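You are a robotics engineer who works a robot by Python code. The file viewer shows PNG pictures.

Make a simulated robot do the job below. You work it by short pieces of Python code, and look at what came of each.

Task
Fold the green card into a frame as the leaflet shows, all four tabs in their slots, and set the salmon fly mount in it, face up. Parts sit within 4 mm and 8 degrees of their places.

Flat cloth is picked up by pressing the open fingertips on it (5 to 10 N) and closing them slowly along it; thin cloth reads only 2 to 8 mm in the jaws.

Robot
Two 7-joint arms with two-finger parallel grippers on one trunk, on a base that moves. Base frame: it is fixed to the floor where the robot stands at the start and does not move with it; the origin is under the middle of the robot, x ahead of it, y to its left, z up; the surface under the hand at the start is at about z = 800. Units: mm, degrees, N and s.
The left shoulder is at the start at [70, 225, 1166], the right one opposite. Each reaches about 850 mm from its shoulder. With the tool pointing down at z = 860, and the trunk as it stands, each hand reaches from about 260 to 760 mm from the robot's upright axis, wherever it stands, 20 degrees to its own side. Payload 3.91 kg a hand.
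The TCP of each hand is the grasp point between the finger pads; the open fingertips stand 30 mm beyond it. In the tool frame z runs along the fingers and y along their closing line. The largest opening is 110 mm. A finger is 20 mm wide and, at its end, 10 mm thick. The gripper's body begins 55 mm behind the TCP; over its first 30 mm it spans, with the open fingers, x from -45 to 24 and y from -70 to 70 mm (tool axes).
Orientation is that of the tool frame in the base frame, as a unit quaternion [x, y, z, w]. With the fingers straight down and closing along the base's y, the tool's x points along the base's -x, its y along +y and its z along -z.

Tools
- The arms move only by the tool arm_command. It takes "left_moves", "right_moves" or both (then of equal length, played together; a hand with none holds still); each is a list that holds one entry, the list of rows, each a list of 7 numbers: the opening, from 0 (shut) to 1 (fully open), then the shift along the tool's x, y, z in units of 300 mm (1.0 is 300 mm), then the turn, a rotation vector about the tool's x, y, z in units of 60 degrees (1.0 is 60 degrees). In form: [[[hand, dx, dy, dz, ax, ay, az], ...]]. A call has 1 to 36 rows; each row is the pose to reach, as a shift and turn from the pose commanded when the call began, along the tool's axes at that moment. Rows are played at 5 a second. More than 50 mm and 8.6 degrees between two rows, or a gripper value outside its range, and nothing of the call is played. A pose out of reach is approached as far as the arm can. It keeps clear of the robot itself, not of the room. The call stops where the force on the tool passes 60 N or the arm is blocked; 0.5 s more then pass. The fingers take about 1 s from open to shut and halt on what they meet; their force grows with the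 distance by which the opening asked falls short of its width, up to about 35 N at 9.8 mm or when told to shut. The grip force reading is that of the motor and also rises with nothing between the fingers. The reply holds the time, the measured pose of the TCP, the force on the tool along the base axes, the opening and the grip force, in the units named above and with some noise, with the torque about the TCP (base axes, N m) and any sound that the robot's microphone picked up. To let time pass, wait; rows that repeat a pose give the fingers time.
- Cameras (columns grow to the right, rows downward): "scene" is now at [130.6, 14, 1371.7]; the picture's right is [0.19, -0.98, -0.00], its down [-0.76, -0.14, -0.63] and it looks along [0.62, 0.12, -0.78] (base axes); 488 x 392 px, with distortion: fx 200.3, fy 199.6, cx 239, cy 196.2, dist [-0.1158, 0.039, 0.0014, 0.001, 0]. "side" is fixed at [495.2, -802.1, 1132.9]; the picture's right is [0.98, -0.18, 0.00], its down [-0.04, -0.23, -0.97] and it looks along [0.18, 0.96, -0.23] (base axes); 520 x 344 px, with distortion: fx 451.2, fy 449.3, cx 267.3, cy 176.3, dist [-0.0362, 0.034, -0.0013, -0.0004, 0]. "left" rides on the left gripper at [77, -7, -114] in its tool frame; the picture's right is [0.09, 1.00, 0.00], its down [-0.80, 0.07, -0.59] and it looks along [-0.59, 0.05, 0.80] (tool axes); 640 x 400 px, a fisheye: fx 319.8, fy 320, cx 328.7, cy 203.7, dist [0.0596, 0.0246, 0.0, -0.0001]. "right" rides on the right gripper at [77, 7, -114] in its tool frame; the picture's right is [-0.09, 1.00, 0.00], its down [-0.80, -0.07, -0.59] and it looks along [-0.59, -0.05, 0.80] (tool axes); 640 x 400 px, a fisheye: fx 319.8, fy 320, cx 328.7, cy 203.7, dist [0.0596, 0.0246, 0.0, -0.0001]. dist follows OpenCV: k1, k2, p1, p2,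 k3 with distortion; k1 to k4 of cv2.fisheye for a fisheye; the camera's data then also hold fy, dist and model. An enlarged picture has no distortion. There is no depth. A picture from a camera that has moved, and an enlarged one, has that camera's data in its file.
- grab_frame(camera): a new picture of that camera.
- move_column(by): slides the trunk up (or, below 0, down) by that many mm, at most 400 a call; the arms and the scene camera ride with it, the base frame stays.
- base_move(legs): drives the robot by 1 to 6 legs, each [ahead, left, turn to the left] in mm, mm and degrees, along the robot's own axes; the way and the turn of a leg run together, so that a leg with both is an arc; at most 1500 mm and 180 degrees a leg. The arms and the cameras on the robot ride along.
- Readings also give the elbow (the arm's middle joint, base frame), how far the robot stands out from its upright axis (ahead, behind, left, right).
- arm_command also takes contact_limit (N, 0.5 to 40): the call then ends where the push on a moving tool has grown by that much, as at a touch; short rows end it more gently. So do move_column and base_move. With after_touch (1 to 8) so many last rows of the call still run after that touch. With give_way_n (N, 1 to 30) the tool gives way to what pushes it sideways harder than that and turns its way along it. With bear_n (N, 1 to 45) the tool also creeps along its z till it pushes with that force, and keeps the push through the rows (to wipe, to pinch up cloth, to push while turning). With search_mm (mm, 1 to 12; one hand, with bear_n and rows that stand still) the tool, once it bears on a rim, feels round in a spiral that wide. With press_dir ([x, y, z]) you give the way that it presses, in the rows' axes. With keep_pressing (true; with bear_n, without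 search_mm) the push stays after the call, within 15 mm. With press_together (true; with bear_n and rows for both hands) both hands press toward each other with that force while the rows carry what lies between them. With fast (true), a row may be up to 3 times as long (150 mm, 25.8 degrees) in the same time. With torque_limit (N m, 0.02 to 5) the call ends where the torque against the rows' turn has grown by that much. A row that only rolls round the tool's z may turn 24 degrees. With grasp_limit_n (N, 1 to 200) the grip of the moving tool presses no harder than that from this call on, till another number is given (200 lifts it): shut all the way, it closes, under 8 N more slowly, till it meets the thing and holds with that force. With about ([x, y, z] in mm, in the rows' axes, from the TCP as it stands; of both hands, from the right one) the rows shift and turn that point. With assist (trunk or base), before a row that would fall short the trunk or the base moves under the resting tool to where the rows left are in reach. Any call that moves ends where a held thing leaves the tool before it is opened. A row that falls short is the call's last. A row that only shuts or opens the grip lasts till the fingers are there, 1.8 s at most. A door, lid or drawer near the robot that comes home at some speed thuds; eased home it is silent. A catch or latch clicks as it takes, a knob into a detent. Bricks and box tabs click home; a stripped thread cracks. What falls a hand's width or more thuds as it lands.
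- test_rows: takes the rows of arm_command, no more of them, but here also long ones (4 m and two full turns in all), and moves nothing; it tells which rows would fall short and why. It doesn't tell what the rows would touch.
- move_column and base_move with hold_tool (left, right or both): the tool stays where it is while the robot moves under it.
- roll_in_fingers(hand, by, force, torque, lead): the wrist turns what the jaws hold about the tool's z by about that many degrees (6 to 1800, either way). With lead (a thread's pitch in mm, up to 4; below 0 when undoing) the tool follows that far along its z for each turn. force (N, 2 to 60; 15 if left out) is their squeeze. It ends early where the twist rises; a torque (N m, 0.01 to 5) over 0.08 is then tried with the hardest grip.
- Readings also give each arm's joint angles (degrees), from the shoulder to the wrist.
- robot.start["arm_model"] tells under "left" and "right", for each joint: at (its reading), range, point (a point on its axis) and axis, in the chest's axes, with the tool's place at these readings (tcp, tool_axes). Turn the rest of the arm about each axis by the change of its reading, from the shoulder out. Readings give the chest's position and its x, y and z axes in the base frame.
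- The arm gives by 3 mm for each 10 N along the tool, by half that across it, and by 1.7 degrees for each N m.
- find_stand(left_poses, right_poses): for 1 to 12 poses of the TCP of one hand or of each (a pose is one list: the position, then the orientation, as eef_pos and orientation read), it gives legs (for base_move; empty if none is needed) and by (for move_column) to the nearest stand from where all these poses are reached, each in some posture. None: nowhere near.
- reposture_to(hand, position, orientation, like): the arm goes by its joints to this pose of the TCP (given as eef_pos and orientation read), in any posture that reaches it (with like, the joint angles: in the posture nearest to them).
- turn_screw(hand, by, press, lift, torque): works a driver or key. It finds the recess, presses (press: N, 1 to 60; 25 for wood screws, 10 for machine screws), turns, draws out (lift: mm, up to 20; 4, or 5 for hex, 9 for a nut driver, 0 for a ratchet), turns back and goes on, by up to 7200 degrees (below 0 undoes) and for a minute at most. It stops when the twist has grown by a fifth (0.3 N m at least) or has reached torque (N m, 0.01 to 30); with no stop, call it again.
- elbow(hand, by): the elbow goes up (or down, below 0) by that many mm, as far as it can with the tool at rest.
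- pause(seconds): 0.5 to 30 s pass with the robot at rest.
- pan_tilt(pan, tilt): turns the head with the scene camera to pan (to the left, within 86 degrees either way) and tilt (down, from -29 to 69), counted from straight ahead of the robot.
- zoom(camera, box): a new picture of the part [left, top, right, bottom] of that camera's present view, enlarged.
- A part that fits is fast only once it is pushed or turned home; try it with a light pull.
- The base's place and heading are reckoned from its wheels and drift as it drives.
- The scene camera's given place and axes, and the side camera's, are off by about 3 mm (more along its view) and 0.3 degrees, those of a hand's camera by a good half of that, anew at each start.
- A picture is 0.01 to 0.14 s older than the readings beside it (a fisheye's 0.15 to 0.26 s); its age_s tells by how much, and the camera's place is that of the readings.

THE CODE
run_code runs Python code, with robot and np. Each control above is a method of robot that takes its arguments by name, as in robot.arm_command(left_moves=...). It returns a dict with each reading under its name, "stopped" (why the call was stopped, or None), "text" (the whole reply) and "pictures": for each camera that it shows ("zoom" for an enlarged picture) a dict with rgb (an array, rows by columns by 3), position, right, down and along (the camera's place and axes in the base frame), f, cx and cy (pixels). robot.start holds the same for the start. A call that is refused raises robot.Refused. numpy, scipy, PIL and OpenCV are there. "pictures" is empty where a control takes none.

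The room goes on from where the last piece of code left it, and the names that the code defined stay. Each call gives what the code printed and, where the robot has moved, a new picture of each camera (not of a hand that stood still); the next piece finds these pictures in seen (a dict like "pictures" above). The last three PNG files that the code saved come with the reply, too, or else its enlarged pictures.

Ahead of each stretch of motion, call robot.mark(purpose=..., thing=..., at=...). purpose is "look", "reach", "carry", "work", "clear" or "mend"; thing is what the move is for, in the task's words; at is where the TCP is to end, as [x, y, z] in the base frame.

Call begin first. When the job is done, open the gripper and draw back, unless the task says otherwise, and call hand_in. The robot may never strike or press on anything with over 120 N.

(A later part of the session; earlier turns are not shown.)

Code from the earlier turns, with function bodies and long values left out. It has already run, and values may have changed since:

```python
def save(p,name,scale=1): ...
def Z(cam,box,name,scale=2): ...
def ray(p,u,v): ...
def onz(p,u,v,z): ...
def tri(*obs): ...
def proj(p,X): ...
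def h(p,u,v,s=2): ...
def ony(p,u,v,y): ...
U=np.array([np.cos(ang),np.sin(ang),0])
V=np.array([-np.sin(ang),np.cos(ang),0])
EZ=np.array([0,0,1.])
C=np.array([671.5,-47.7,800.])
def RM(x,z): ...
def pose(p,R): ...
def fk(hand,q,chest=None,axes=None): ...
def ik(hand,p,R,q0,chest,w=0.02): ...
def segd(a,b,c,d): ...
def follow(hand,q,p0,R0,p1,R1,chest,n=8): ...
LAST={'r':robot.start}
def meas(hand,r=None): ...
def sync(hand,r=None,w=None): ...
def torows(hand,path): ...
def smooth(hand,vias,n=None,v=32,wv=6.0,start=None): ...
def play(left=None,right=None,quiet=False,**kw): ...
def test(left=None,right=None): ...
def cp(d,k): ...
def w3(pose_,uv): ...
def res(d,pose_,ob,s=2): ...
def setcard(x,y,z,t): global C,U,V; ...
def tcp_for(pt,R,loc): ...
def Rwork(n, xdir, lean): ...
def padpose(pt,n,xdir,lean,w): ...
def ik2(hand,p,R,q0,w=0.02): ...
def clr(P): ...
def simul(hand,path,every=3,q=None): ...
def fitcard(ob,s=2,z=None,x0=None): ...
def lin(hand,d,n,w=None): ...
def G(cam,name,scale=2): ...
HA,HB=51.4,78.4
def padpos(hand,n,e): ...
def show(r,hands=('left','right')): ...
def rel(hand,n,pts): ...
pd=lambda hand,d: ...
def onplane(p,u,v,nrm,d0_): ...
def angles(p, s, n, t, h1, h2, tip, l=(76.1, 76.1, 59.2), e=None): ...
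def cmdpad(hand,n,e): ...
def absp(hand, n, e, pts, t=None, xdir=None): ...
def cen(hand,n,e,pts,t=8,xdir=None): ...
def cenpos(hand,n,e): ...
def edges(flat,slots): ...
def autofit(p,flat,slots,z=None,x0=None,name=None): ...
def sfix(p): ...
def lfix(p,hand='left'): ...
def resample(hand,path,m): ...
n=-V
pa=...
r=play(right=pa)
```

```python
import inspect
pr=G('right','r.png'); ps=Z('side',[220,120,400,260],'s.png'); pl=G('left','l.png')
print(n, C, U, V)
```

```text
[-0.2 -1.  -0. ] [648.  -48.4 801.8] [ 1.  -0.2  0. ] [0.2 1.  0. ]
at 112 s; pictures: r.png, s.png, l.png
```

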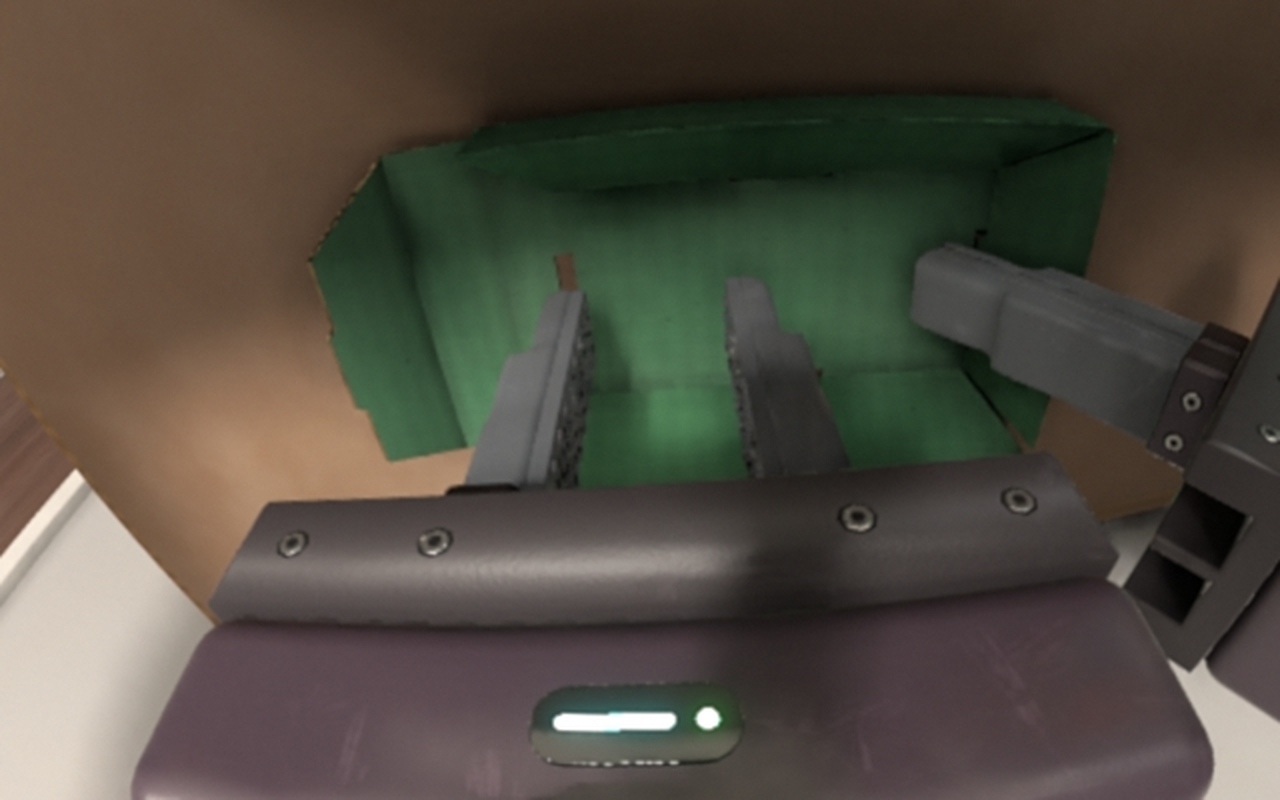

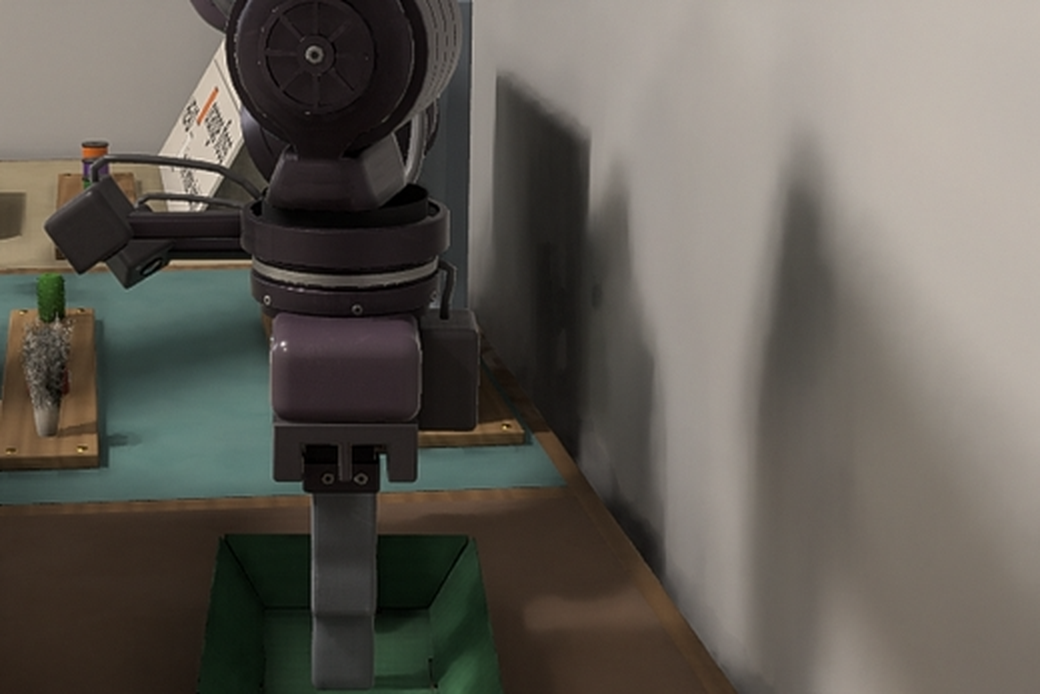

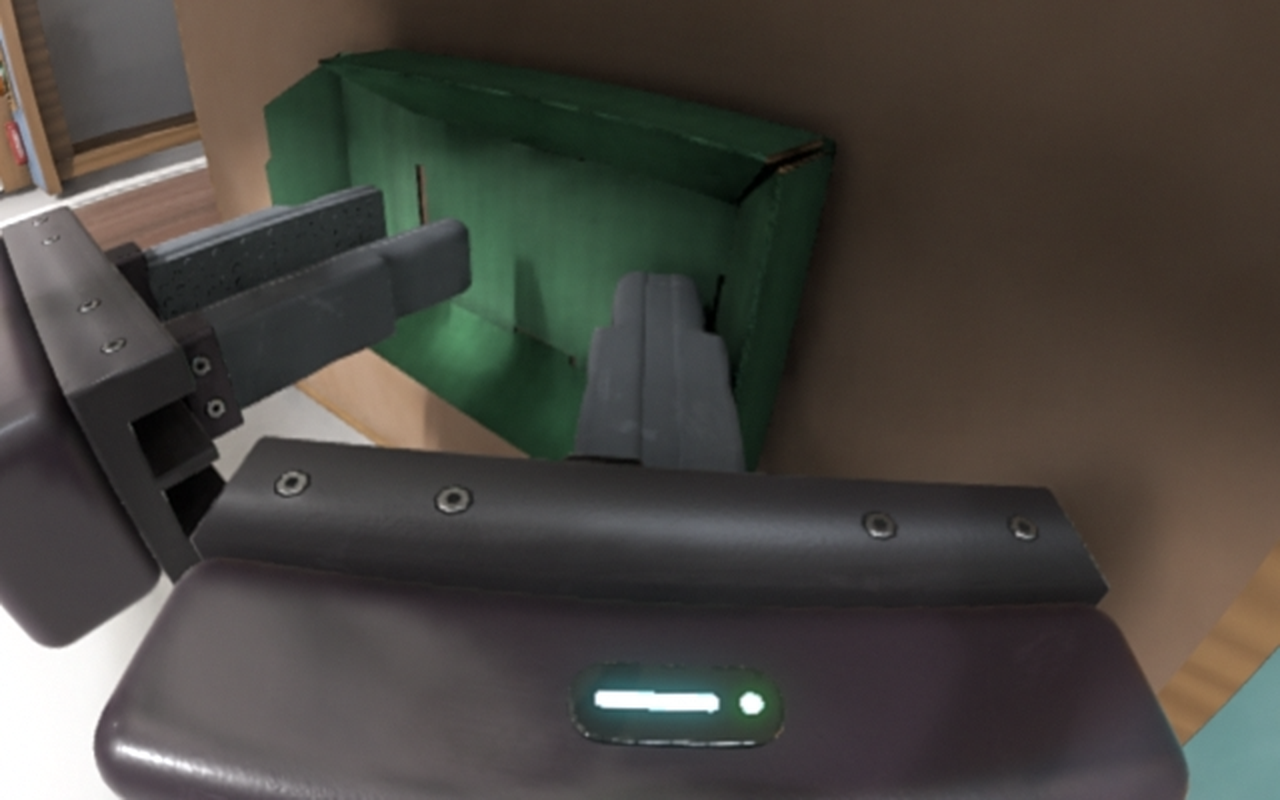

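```python
e=HB
ps=Z('side',[240,215,330,285],'s.png')
print(padpos('right',n,e), cmdpad('right',n,e))
vias=absp('right',n,e,[(-5,33,0,33),(22,39),(44,37),(49,26),(47,10),(43,1.0)],t=0)
path=smooth('right',vias,v=14)
print(len(path)); simul('right',path,2); test(right=path)
print(LAST['r']['text'])
for nm,pt in dict(tipc=(42,29),ridge=(26,2),hinge=(0,0)).items():
    for t in (-49,0,49):
        X=C+(e+pt[0])*n+t*U+pt[1]*EZ
        print(nm,t,(proj(lfix(pr,'right'),[X])[0]*2).round(0),(proj(sfix(ps),[X])[0]*2).round(0))
```

```text
[-26.9  -2.3  19.6] [-27.2   0.   20.1]
10
right 1 [639. -94. 860.] err 0.0 [ 100.   10. -112.   81.  -72.   12.  164.] j5 [ 625.  -87. 1123.] clr 135 cam 134
right 3 [ 634. -120.  870.] err 0.0 [ 101.   15. -112.   86.  -72.   12.  163.] j5 [ 620. -113. 1133.] clr 142 cam 126
right 5 [ 629. -149.  870.] err 0.0 [ 102.   20. -112.   89.  -72.   12.  161.] j5 [ 616. -142. 1133.] clr 143 cam 124
right 7 [ 627. -156.  846.] err 0.0 [ 100.   20. -114.   89.  -70.   10.  161.] j5 [ 616. -150. 1110.] clr 130 cam 137
right 9 [ 628. -151.  833.] err 0.0 [  98.   19. -115.   87.  -69.    9.  161.] j5 [ 618. -146. 1097.] clr 124 cam 147
every row is in reach
time: 112.4
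left_eef_pos: [658.4, 12.3, 829.8]
left_orientation: [0.082, 0.948, -0.308, -0.025]
left_ft_force: [-2.4, 3.1, 18.9]
left_still pressing with: 20
left_ft_torque: [-0.14, 0.11, -0.05]
left_opening: 0.0
left_finger_force: 26.8
left_joint angles: [88.2, 43.5, -109.4, 92.5, -41.7, 21.3, 142.0]
left_elbow: [503.8, 364.5, 1151.6]
right_eef_pos: [639.1, -82.4, 851.5]
right_orientation: [0.095, 0.995, 0.004, 0.001]
right_ft_force: [0.4, 0.6, -0.4]
right_ft_torque: [-0.01, -0.02, -0.01]
right_opening: 33.4
right_finger_force: 0.0
right_joint angles: [98.4, 8.7, -111.6, 80.5, -70.6, 11.5, 164.9]
right_elbow: [469.9, -306.5, 1203.4]
right joints allow a turn about the tool's z of: [10.0, -360.0]
trunk travel left (down, up): [-662.0, 278.0]
robot x, y, heading: [137.4, -3.5, -8.2]
stands out: [564.0, 265.0, 496.0, 324.0]
chest position: [146.4, -3.2, 1166.4]
chest axes: [[0.9898, -0.1426, -0.0023], [0.1426, 0.9898, -0.0011], [0.0024, 0.0007, 1.0]]
head pan, tilt: [10.8, 50.8]
tipc -49 [284. 194.] [126. 546.]
tipc 0 [348. 367.] [439. 548.]
tipc 49 [404. 499.] [751. 549.]
ridge -49 [384. 152.] [134. 658.]
ridge 0 [429. 313.] [437. 659.]
ridge 49 [470. 441.] [740. 660.]
hinge -49 [479. 134.] [143. 597.]
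hinge 0 [514. 300.] [435. 599.]
hinge 49 [545. 432.] [727. 600.]
at 112 s; pictures: scene, side, s.png
```

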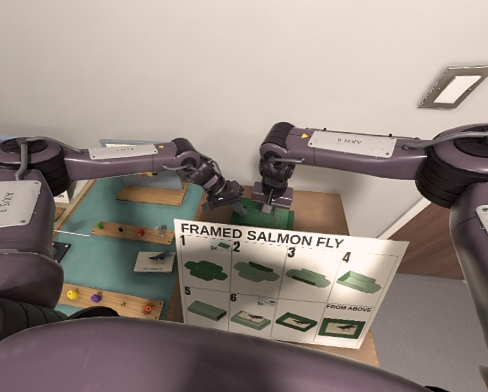

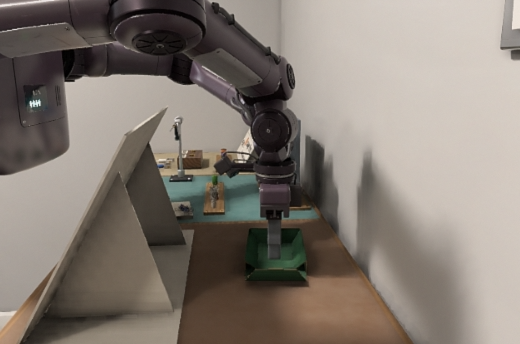

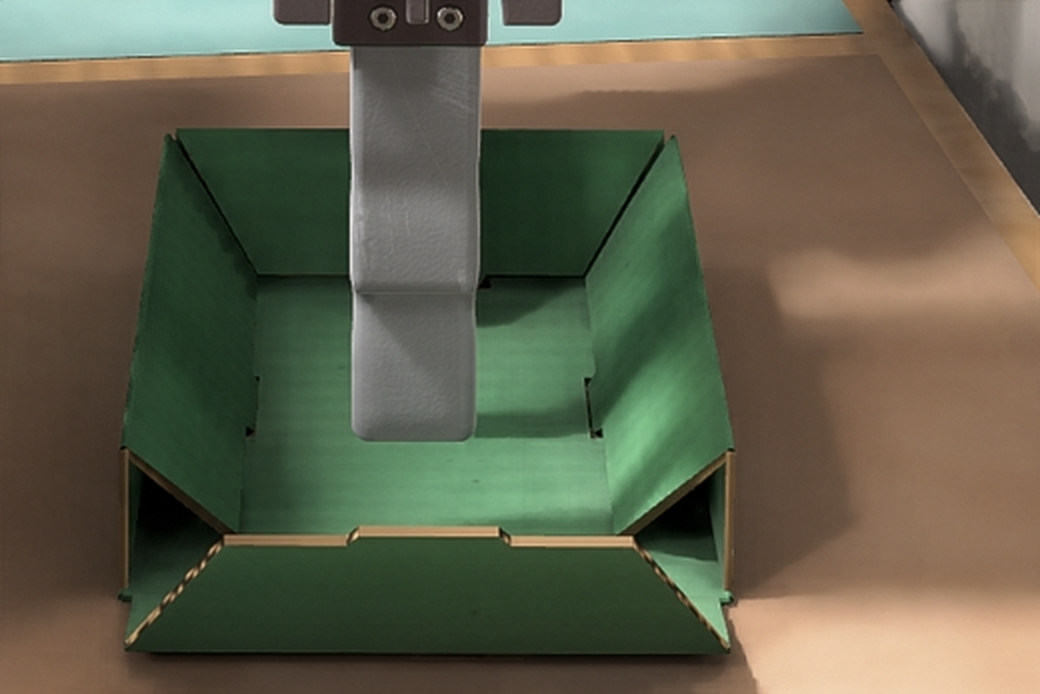

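```python
vias=absp('right',n,e,[(-5,33,-1,35),(22,40,-3,39),(44,38,-5,44),(49,26,-6),(47,10),(43,1.0)],t=0)
path=smooth('right',vias,v=14)
robot.mark(purpose='mend',thing='right short wall of the green card',at=[float(v) for v in path[-1][0]])
r=play(right=path)
print(padpos('right',n,e))
ps=Z('side',[240,225,330,295],'s.png'); pr=Z('right',[130,50,370,250],'r.png')
```

```text
left [658.4  12.3 829.9] F(uvz) [-2.5  2.  18.2] mean None open 0.0 27.1
right [ 628.5 -149.1  833.9] F(uvz) [-0.6  0.1  1.8] mean None open 42.9 0.7
t 114.5 stopped  []
[42.3 -0.2 -0. ]
at 115 s; pictures: scene, right, side, s.png, r.png
```

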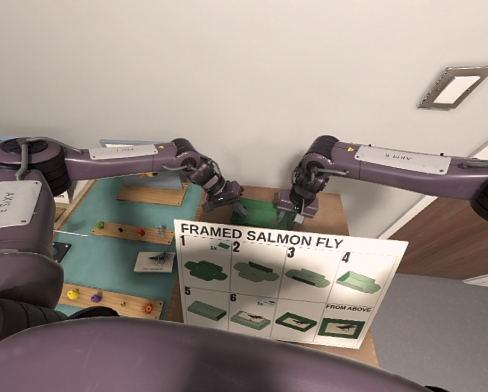

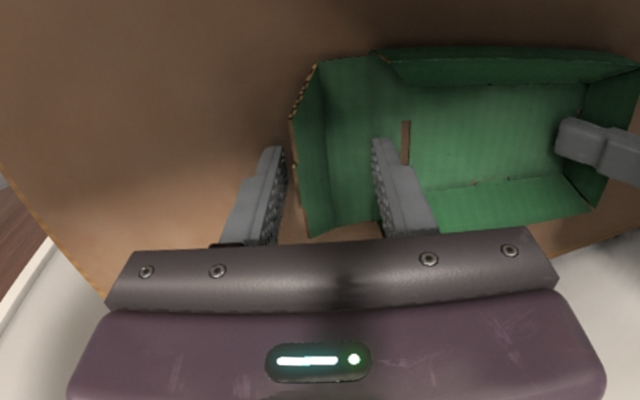

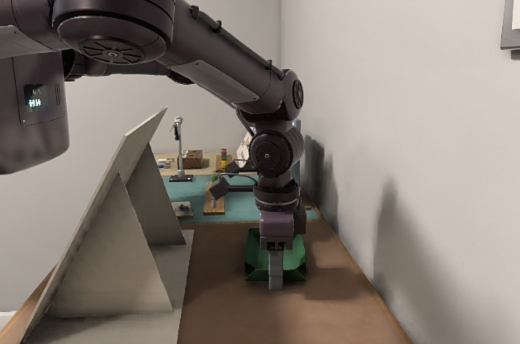

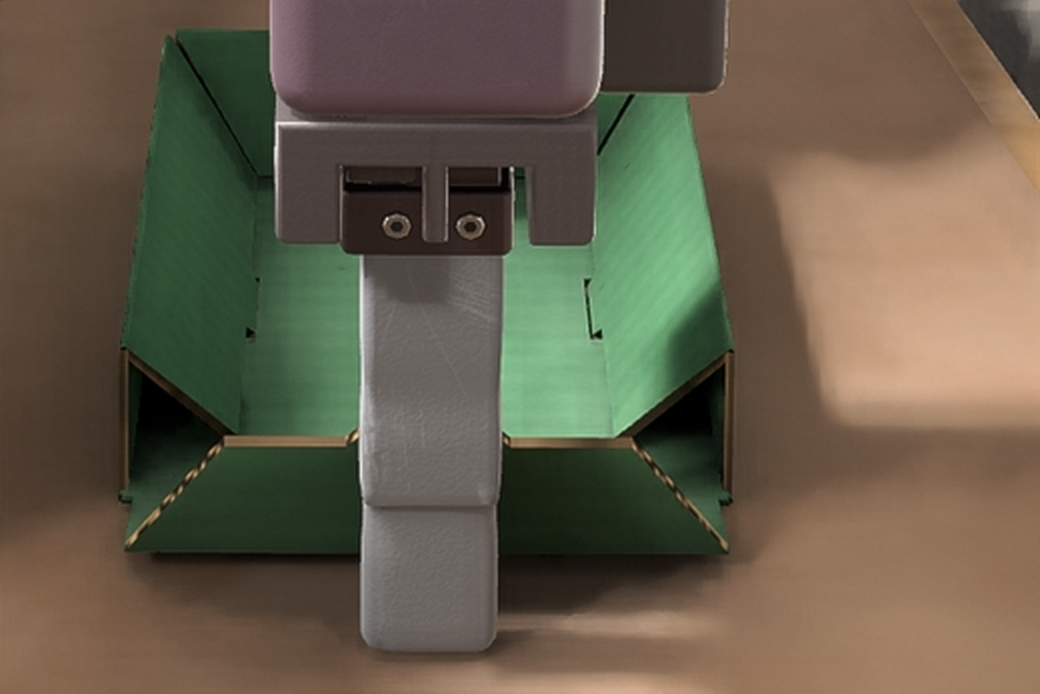

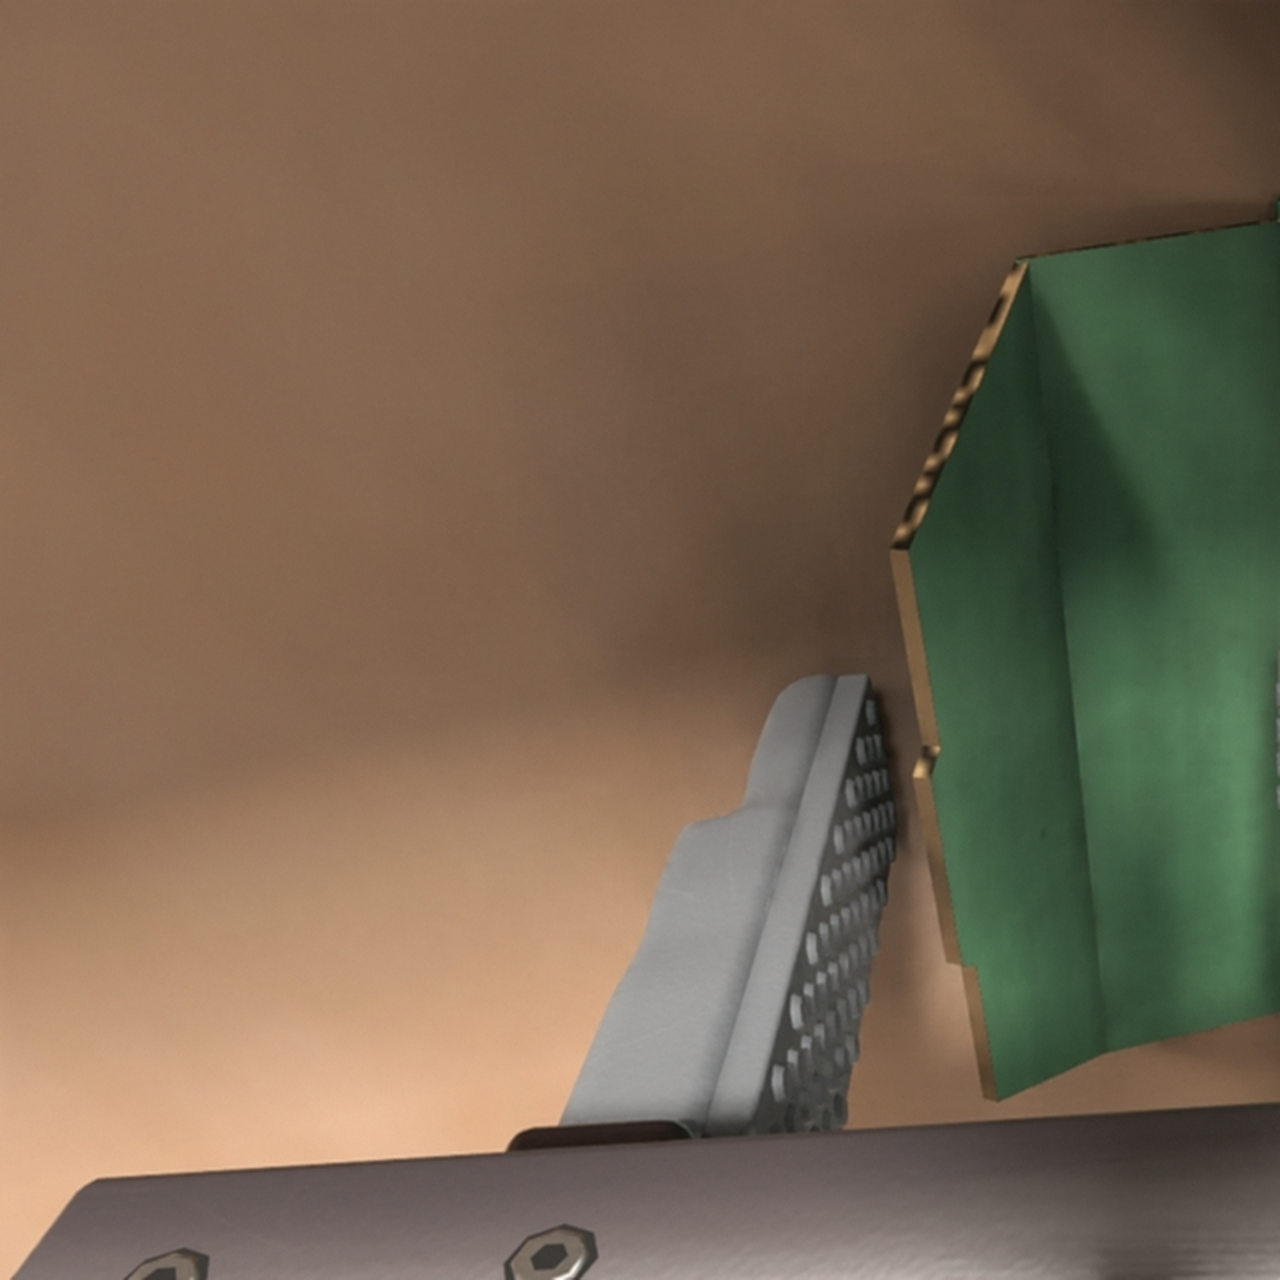

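```python
path=rel('right',n,[(-4,.2),(-8,.3),(-11,.3),(-13,.3),(-14.5,.3),(-15.5,.3),(-16.3,.3),(-17,.3),(-17.7,.3),(-18.4,.3),(-19,.3)])
robot.mark(purpose='work',thing='right short wall of the green card',at=[float(v) for v in path[-1][0]])
r=play(right=path,contact_limit=5)
print(padpos('right',n,e))
ps=Z('side',[240,225,330,295],'s.png'); pr=Z('right',[170,50,410,250],'r.png',1)
```

```text
left [658.5  12.2 829.9] F(uvz) [-3.3  3.6 19.8] mean None open 0.0 27.4
right [ 630.1 -132.6  833.4] F(uvz) [-0.9 -1.8  1.3] mean None open 43.1 1.0
t 117.3 stopped stopped in row 11 (right hand): the force on the tool changed by as much as was asked; the []
[25.9 -1.8 -0.6]
at 117 s; pictures: scene, right, side, s.png, r.png
```

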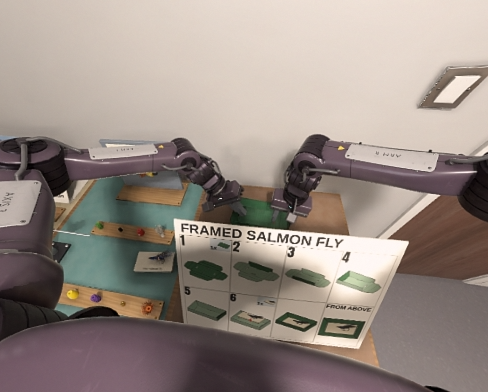

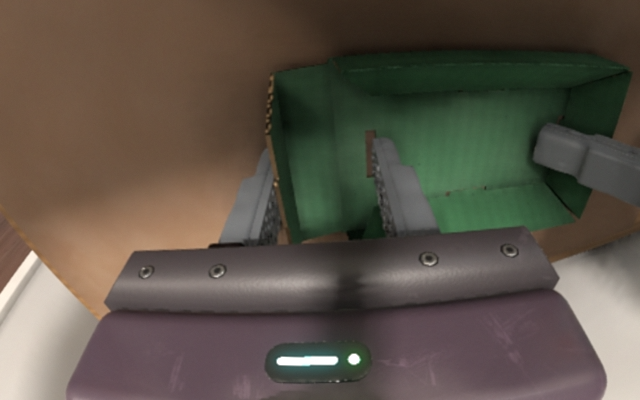

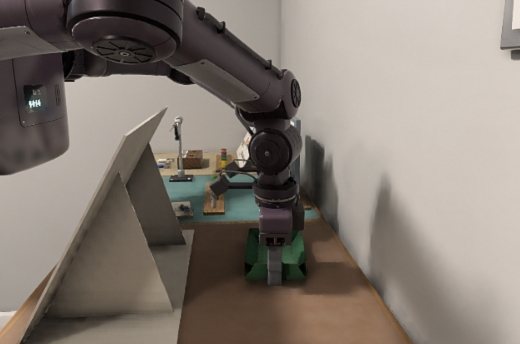

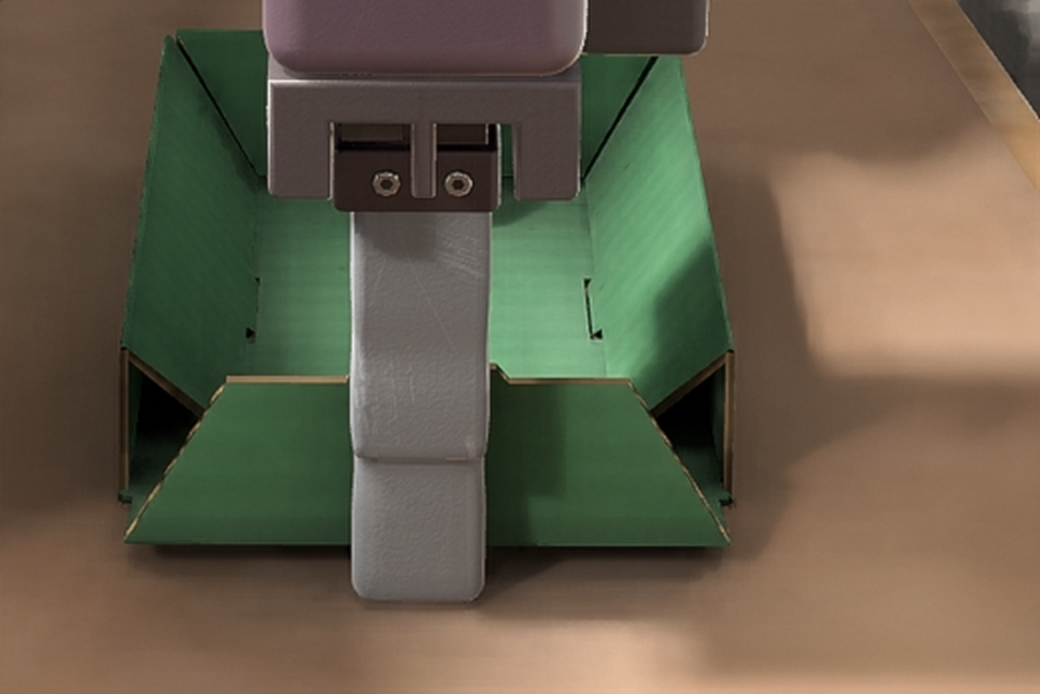

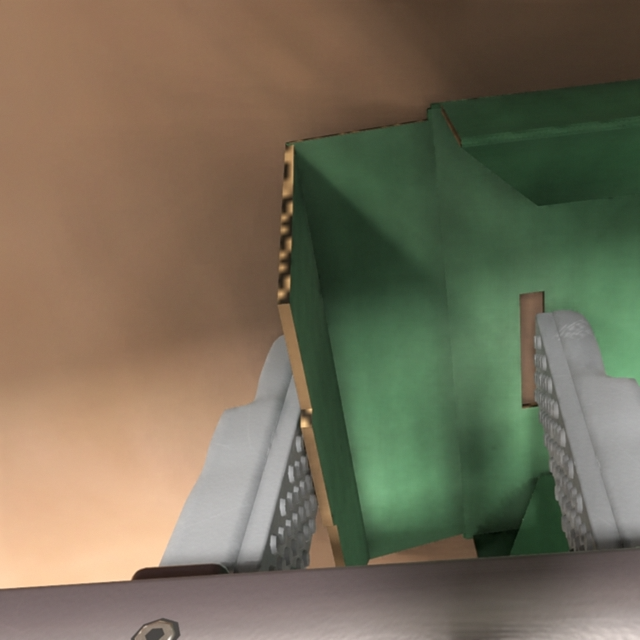

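```python
a0=np.radians(8)
pts=[(-.5,0),(-.8,0)]+[(27*(np.cos(np.radians(a))-np.cos(a0))-.8,27*(np.sin(np.radians(a))-np.sin(a0))) for a in (11,16,22,29,36,42,47,50)]
path=rel('right',n,pts)
robot.mark(purpose='work',thing='right short wall of the green card',at=[float(v) for v in path[-1][0]])
r=play(right=path,bear_n=6,press_dir=pd('right',-n))
print(r['text'][:300])
print(padpos('right',n,e))
ps=Z('side',[240,215,330,285],'s.png'); pr=Z('right',[190,50,430,250],'r.png',1)
```

```text
left [658.5  12.2 829.9] F(uvz) [-2.8  3.7 19.8] mean None open 0.0 27.1
right [ 630.7 -121.8  848.4] F(uvz) [ 0.3 -2.9 -0.5] mean None open 43.1 1.2
t 119.6 stopped  []
time: 119.6
left_eef_pos: [658.5, 12.2, 829.9]
left_orientation: [0.082, 0.948, -0.307, -0.025]
left_ft_force: [-2.0, 4.2, 19.8]
left_still pressing with: 20
left_ft_torque: [-0.07, 0.1, -0.07]
left_opening: 0.0
left_finger_force: 27.1
left_joint angles: [88.2, 43.5, -109.4, 92.6, -41.7, 21.3, 142.0
[15.1 -3.  14.4]
at 120 s; pictures: scene, right, side, s.png, r.png
```

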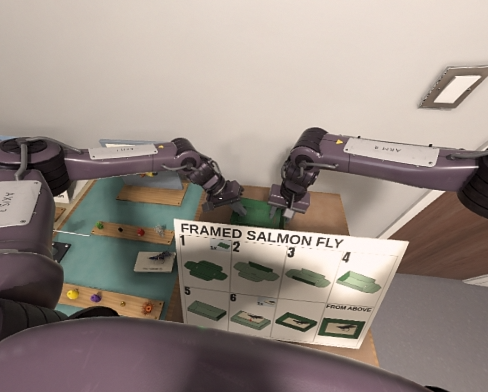

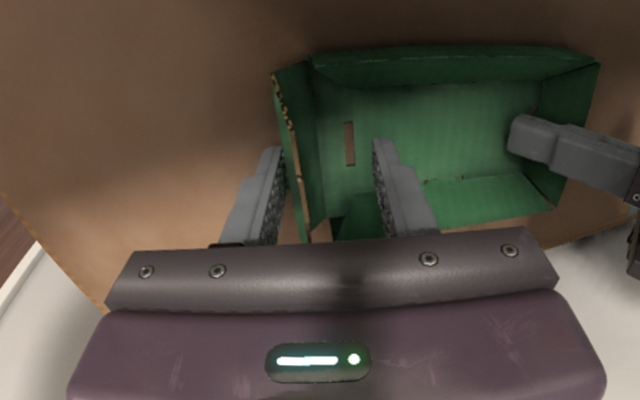

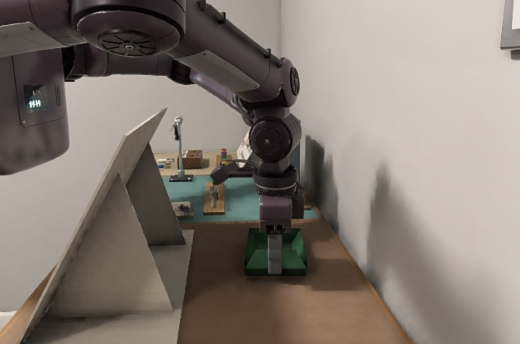

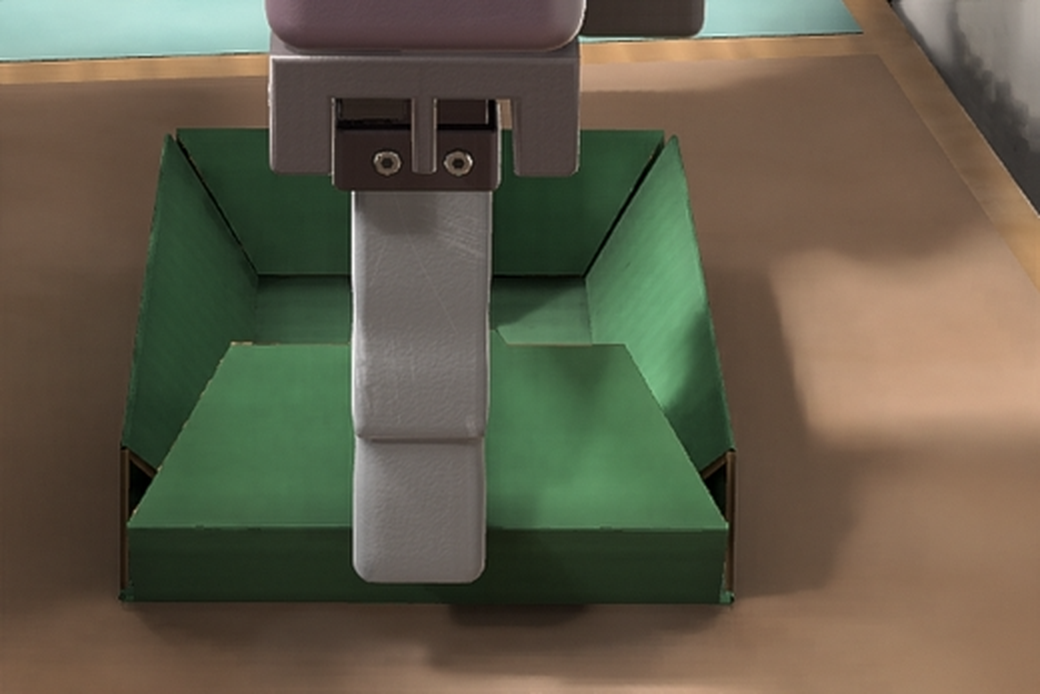

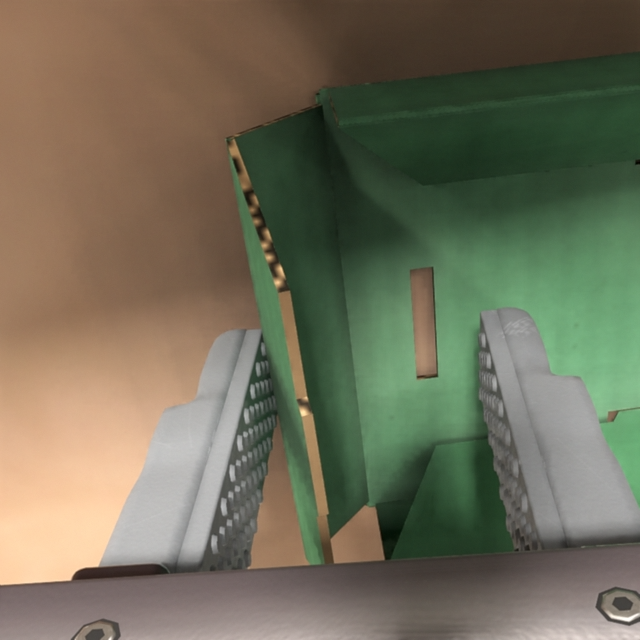

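```python
path=rel('right',n,[(-3,1.7),(-7,3.5),(-11,4.6),(-14,5.2),(-16,5.4),(-17,5.4)])
robot.mark(purpose='work',thing='right short wall of the green card',at=[float(v) for v in path[-1][0]])
r=play(right=path,contact_limit=7)
print(padpos('right',n,e))
ps0=Z('side',[240,215,330,285],'s0.png')
sync('right',w=44)
path=smooth('right',absp('right',n,e,[(10,20.5,-5,44),(23,28,-3,44),(28,46,-1,41),(36,57,0,36)],t=-1),v=11)
robot.mark(purpose='reach',thing='right tab of the green card',at=[float(v) for v in path[-1][0]])
r=play(right=path)
print(padpos('right',n,e))
ps=Z('side',[240,205,330,275],'s.png'); pr=Z('right',[190,80,430,280],'r.png',2)
```

```text
left [658.5  12.2 829.8] F(uvz) [-3.   2.7 19.5] mean None open 0.0 26.9
right [ 635.6 -106.3  855.7] F(uvz) [-0.5 -2.1 -1.3] mean None open 43.3 1.5
t 121.0 stopped  []
[-0.9 -1.2 21.7]
left [658.5  12.2 829.9] F(uvz) [-2.4  3.  20.3] mean None open 0.0 27.2
right [ 627.1 -141.8  887.7] F(uvz) [-0.6 -0.3 -0.5] mean None open 36.6 0.1
t 122.7 stopped  []
[35.4 -2.8 55.8]
at 123 s; pictures: scene, right, side, s0.png, s.png, r.png
```

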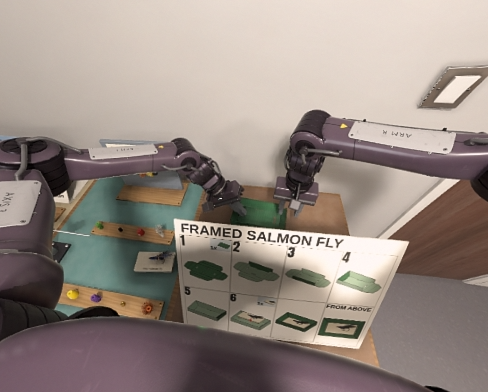

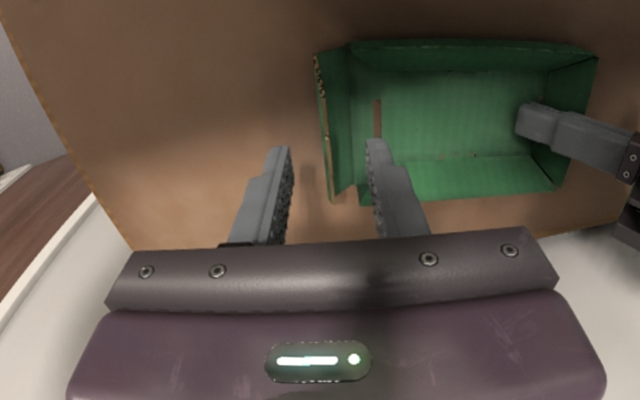

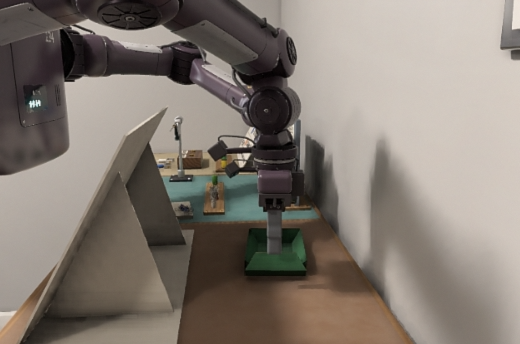

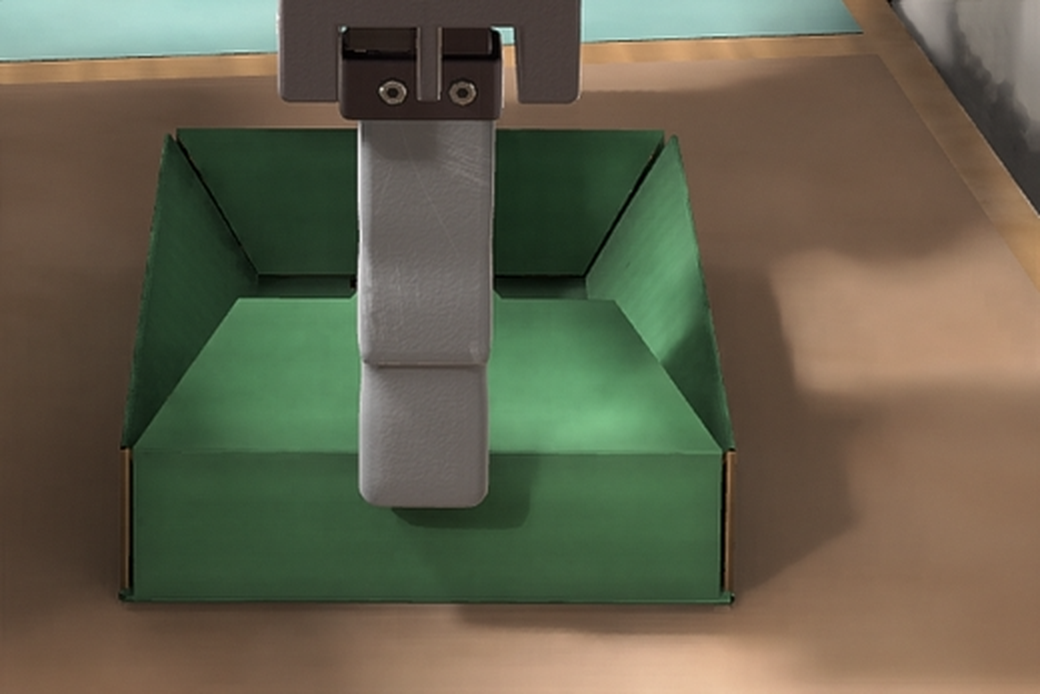

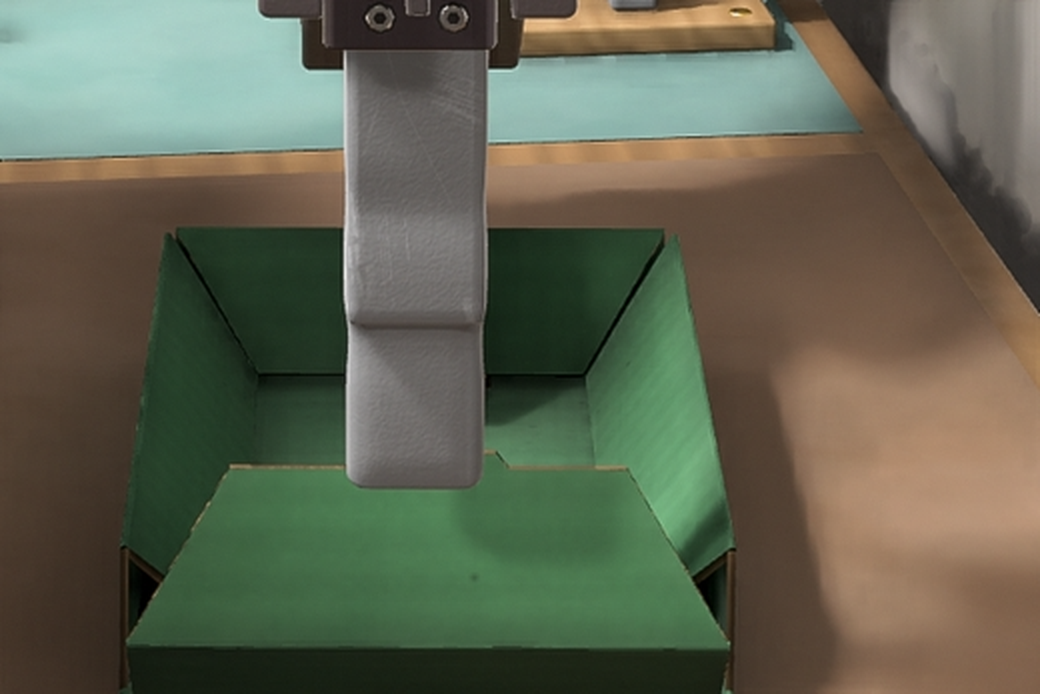

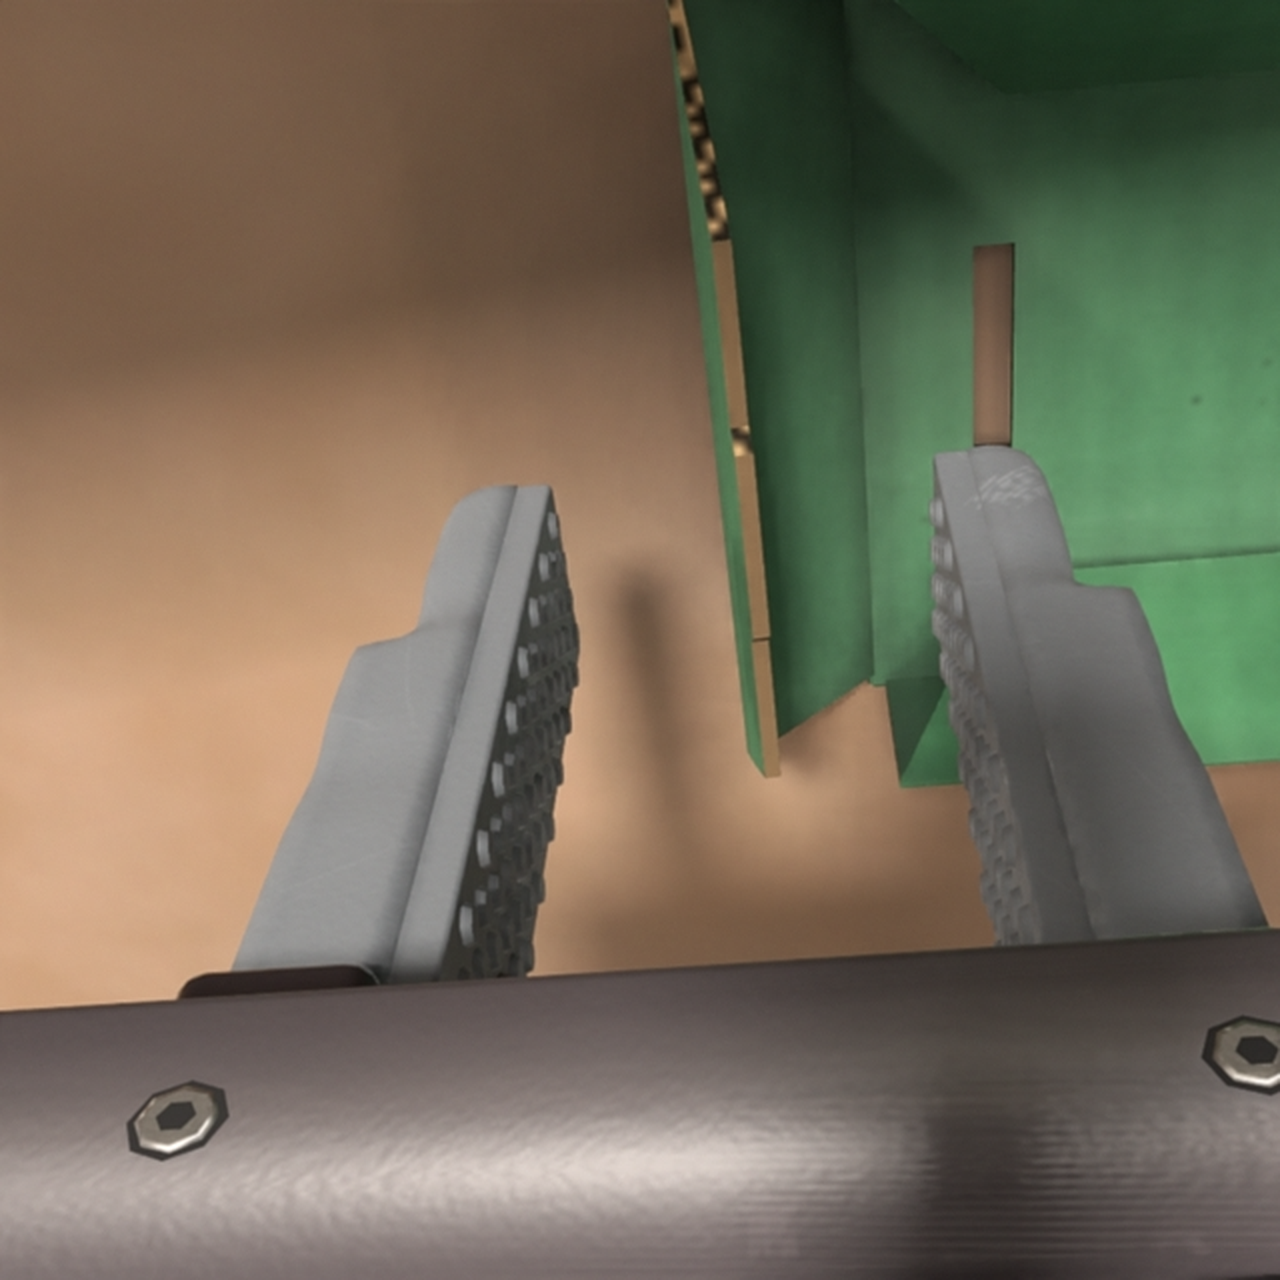

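```python
prf=lfix(pr,'right'); psf=sfix(ps)
def loc(X): 
    X=np.array(X)-C; return np.array([X@n-e,X@U,X[2]])
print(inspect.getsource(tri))
for a,b in (((722,240),(230,466)),((771,775),(628,468))):
    X=tri([h(prf,*a),h(psf,*b)]) if tri.__code__.co_argcount==1 else tri(*h(prf,*a),*h(psf,*b))
    print(X); X=X[0] if isinstance(X,tuple) else X; print(loc(X))
for a,t in (((722,240),-32.2),((743,455),-11),((761,638),11),((771,775),32.2)):
    print(loc(onplane(*h(prf,*a),U,C@U+t)))
for a in ((973,246),(1014,243),(975,445),(1012,445)):
    print('slot',loc(onz(*h(prf,*a),C[2])))
for a in ((550,486),(935,453)):
    print('pad',loc(onz(*h(prf,*a),C[2]+55.8)))
for a,t in (((130,646),-49.2),((728,646),49.2)):
    o,d=h(psf,*a)
    for uu in (18,20,22): print('ridge',loc(onplane(o,d,n,C@n+e+uu)))
pl=Z('left',[100,10,300,160],'l.png')
```

```text
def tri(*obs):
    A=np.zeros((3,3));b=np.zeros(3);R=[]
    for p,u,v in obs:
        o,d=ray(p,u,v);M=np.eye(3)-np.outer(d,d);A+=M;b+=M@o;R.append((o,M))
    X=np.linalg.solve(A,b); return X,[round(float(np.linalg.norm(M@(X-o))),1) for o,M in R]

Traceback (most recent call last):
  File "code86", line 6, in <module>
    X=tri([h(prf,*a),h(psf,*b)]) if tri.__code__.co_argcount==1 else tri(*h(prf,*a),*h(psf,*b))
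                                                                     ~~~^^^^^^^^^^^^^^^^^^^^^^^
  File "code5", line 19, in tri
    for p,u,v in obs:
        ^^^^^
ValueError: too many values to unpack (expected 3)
at 123 s; pictures: none, as the robot has not moved
```

```python
for a,b in (((722,240),(230,466)),((771,775),(628,468))):
    X,res=tri(h(prf,*a),h(psf,*b)); print(loc(X),res)
for a,t in (((722,240),-32.2),((743,455),-11),((761,638),11),((771,775),32.2)):
    print(loc(onplane(*h(prf,*a),U,C@U+t)))
for a in ((973,246),(1014,243),(975,445),(1012,445)):
    print('slot',loc(onz(*h(prf,*a),C[2])))
for a in ((550,486),(935,453)):
    print('pad',loc(onz(*h(prf,*a),C[2]+55.8)))
for a,t in (((130,646),-49.2),((728,646),49.2)):
    for uu in (18,20,22): print('ridge',loc(onplane(*h(psf,*a),n,C@n+e+uu)))
pl=Z('left',[100,10,300,160],'l.png')
```

```text
[ 17.8 -32.9  49.2] [0.5, 0.5]
[18.2 31.1 49.6] [0.7, 0.7]
[ 17.8 -32.2  48.6]
[ 17.6 -11.   51.7]
[17.6 11.  52.1]
[18.1 32.2 49.3]
slot [-12.2 -13.1   0. ]
slot [-17.5 -13.    0. ]
slot [-12.5  14.5   0. ]
slot [-17.6  15.    0. ]
pad [ 37.4 -11.2  55.8]
pad [ -1.8 -11.4  55.8]
ridge [ 18.  -49.9  17.7]
ridge [ 20.  -49.8  18.6]
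ridge [ 22.  -49.7  19.6]
ridge [18.  47.3 18.1]
ridge [20.  47.1 19. ]
ridge [22. 47. 20.]
at 123 s; pictures: l.png
```

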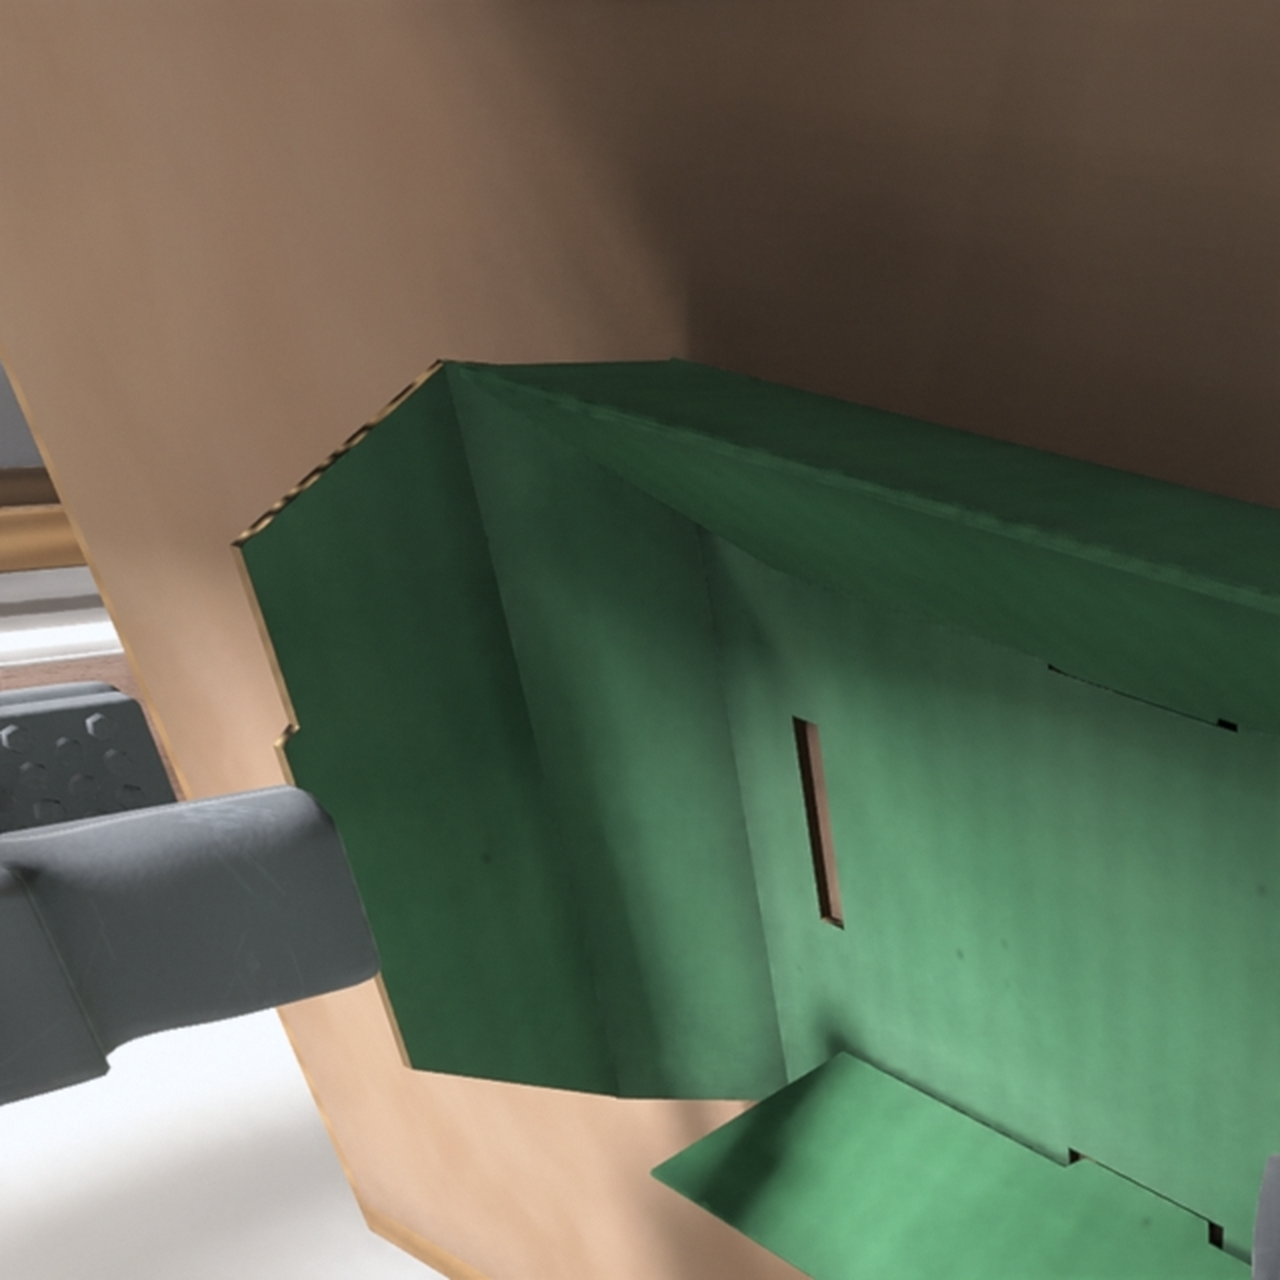

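```python
print(cenpos('right',n,e))
path=cen('right',n,e,[(24,57,0,33),(33,56.5,0,33),(38.5,55,0,33),(40,52,0,33),(40,48.5,0,33),(36.5,46.8,0,33),(32,45,0,33),(27,42.8,0,33),(22,40.5,0,33),(20.5,39.7,0,33)],t=0)
robot.mark(purpose='work',thing='right tab of the green card',at=[float(v) for v in path[-1][0]])
r=play(right=path)
print(cenpos('right',n,e))
ps=Z('side',[240,215,330,285],'s.png'); pr=Z('right',[230,40,470,240],'r.png',2); pl=Z('left',[100,10,300,160],'l.png',1)
```

```text
[17.1 -2.8 55.9 -0.4]
left [658.5  12.2 829.9] F(uvz) [-3.1  1.7 19.6] mean None open 0.0 27.3
right [ 630.4 -144.2  870.1] F(uvz) [-0.7  0.3  1.1] mean None open 32.7 0.0
t 125.1 stopped  []
[18.8  0.8 38.3 -0.3]
at 125 s; pictures: scene, right, side, s.png, r.png, l.png
```

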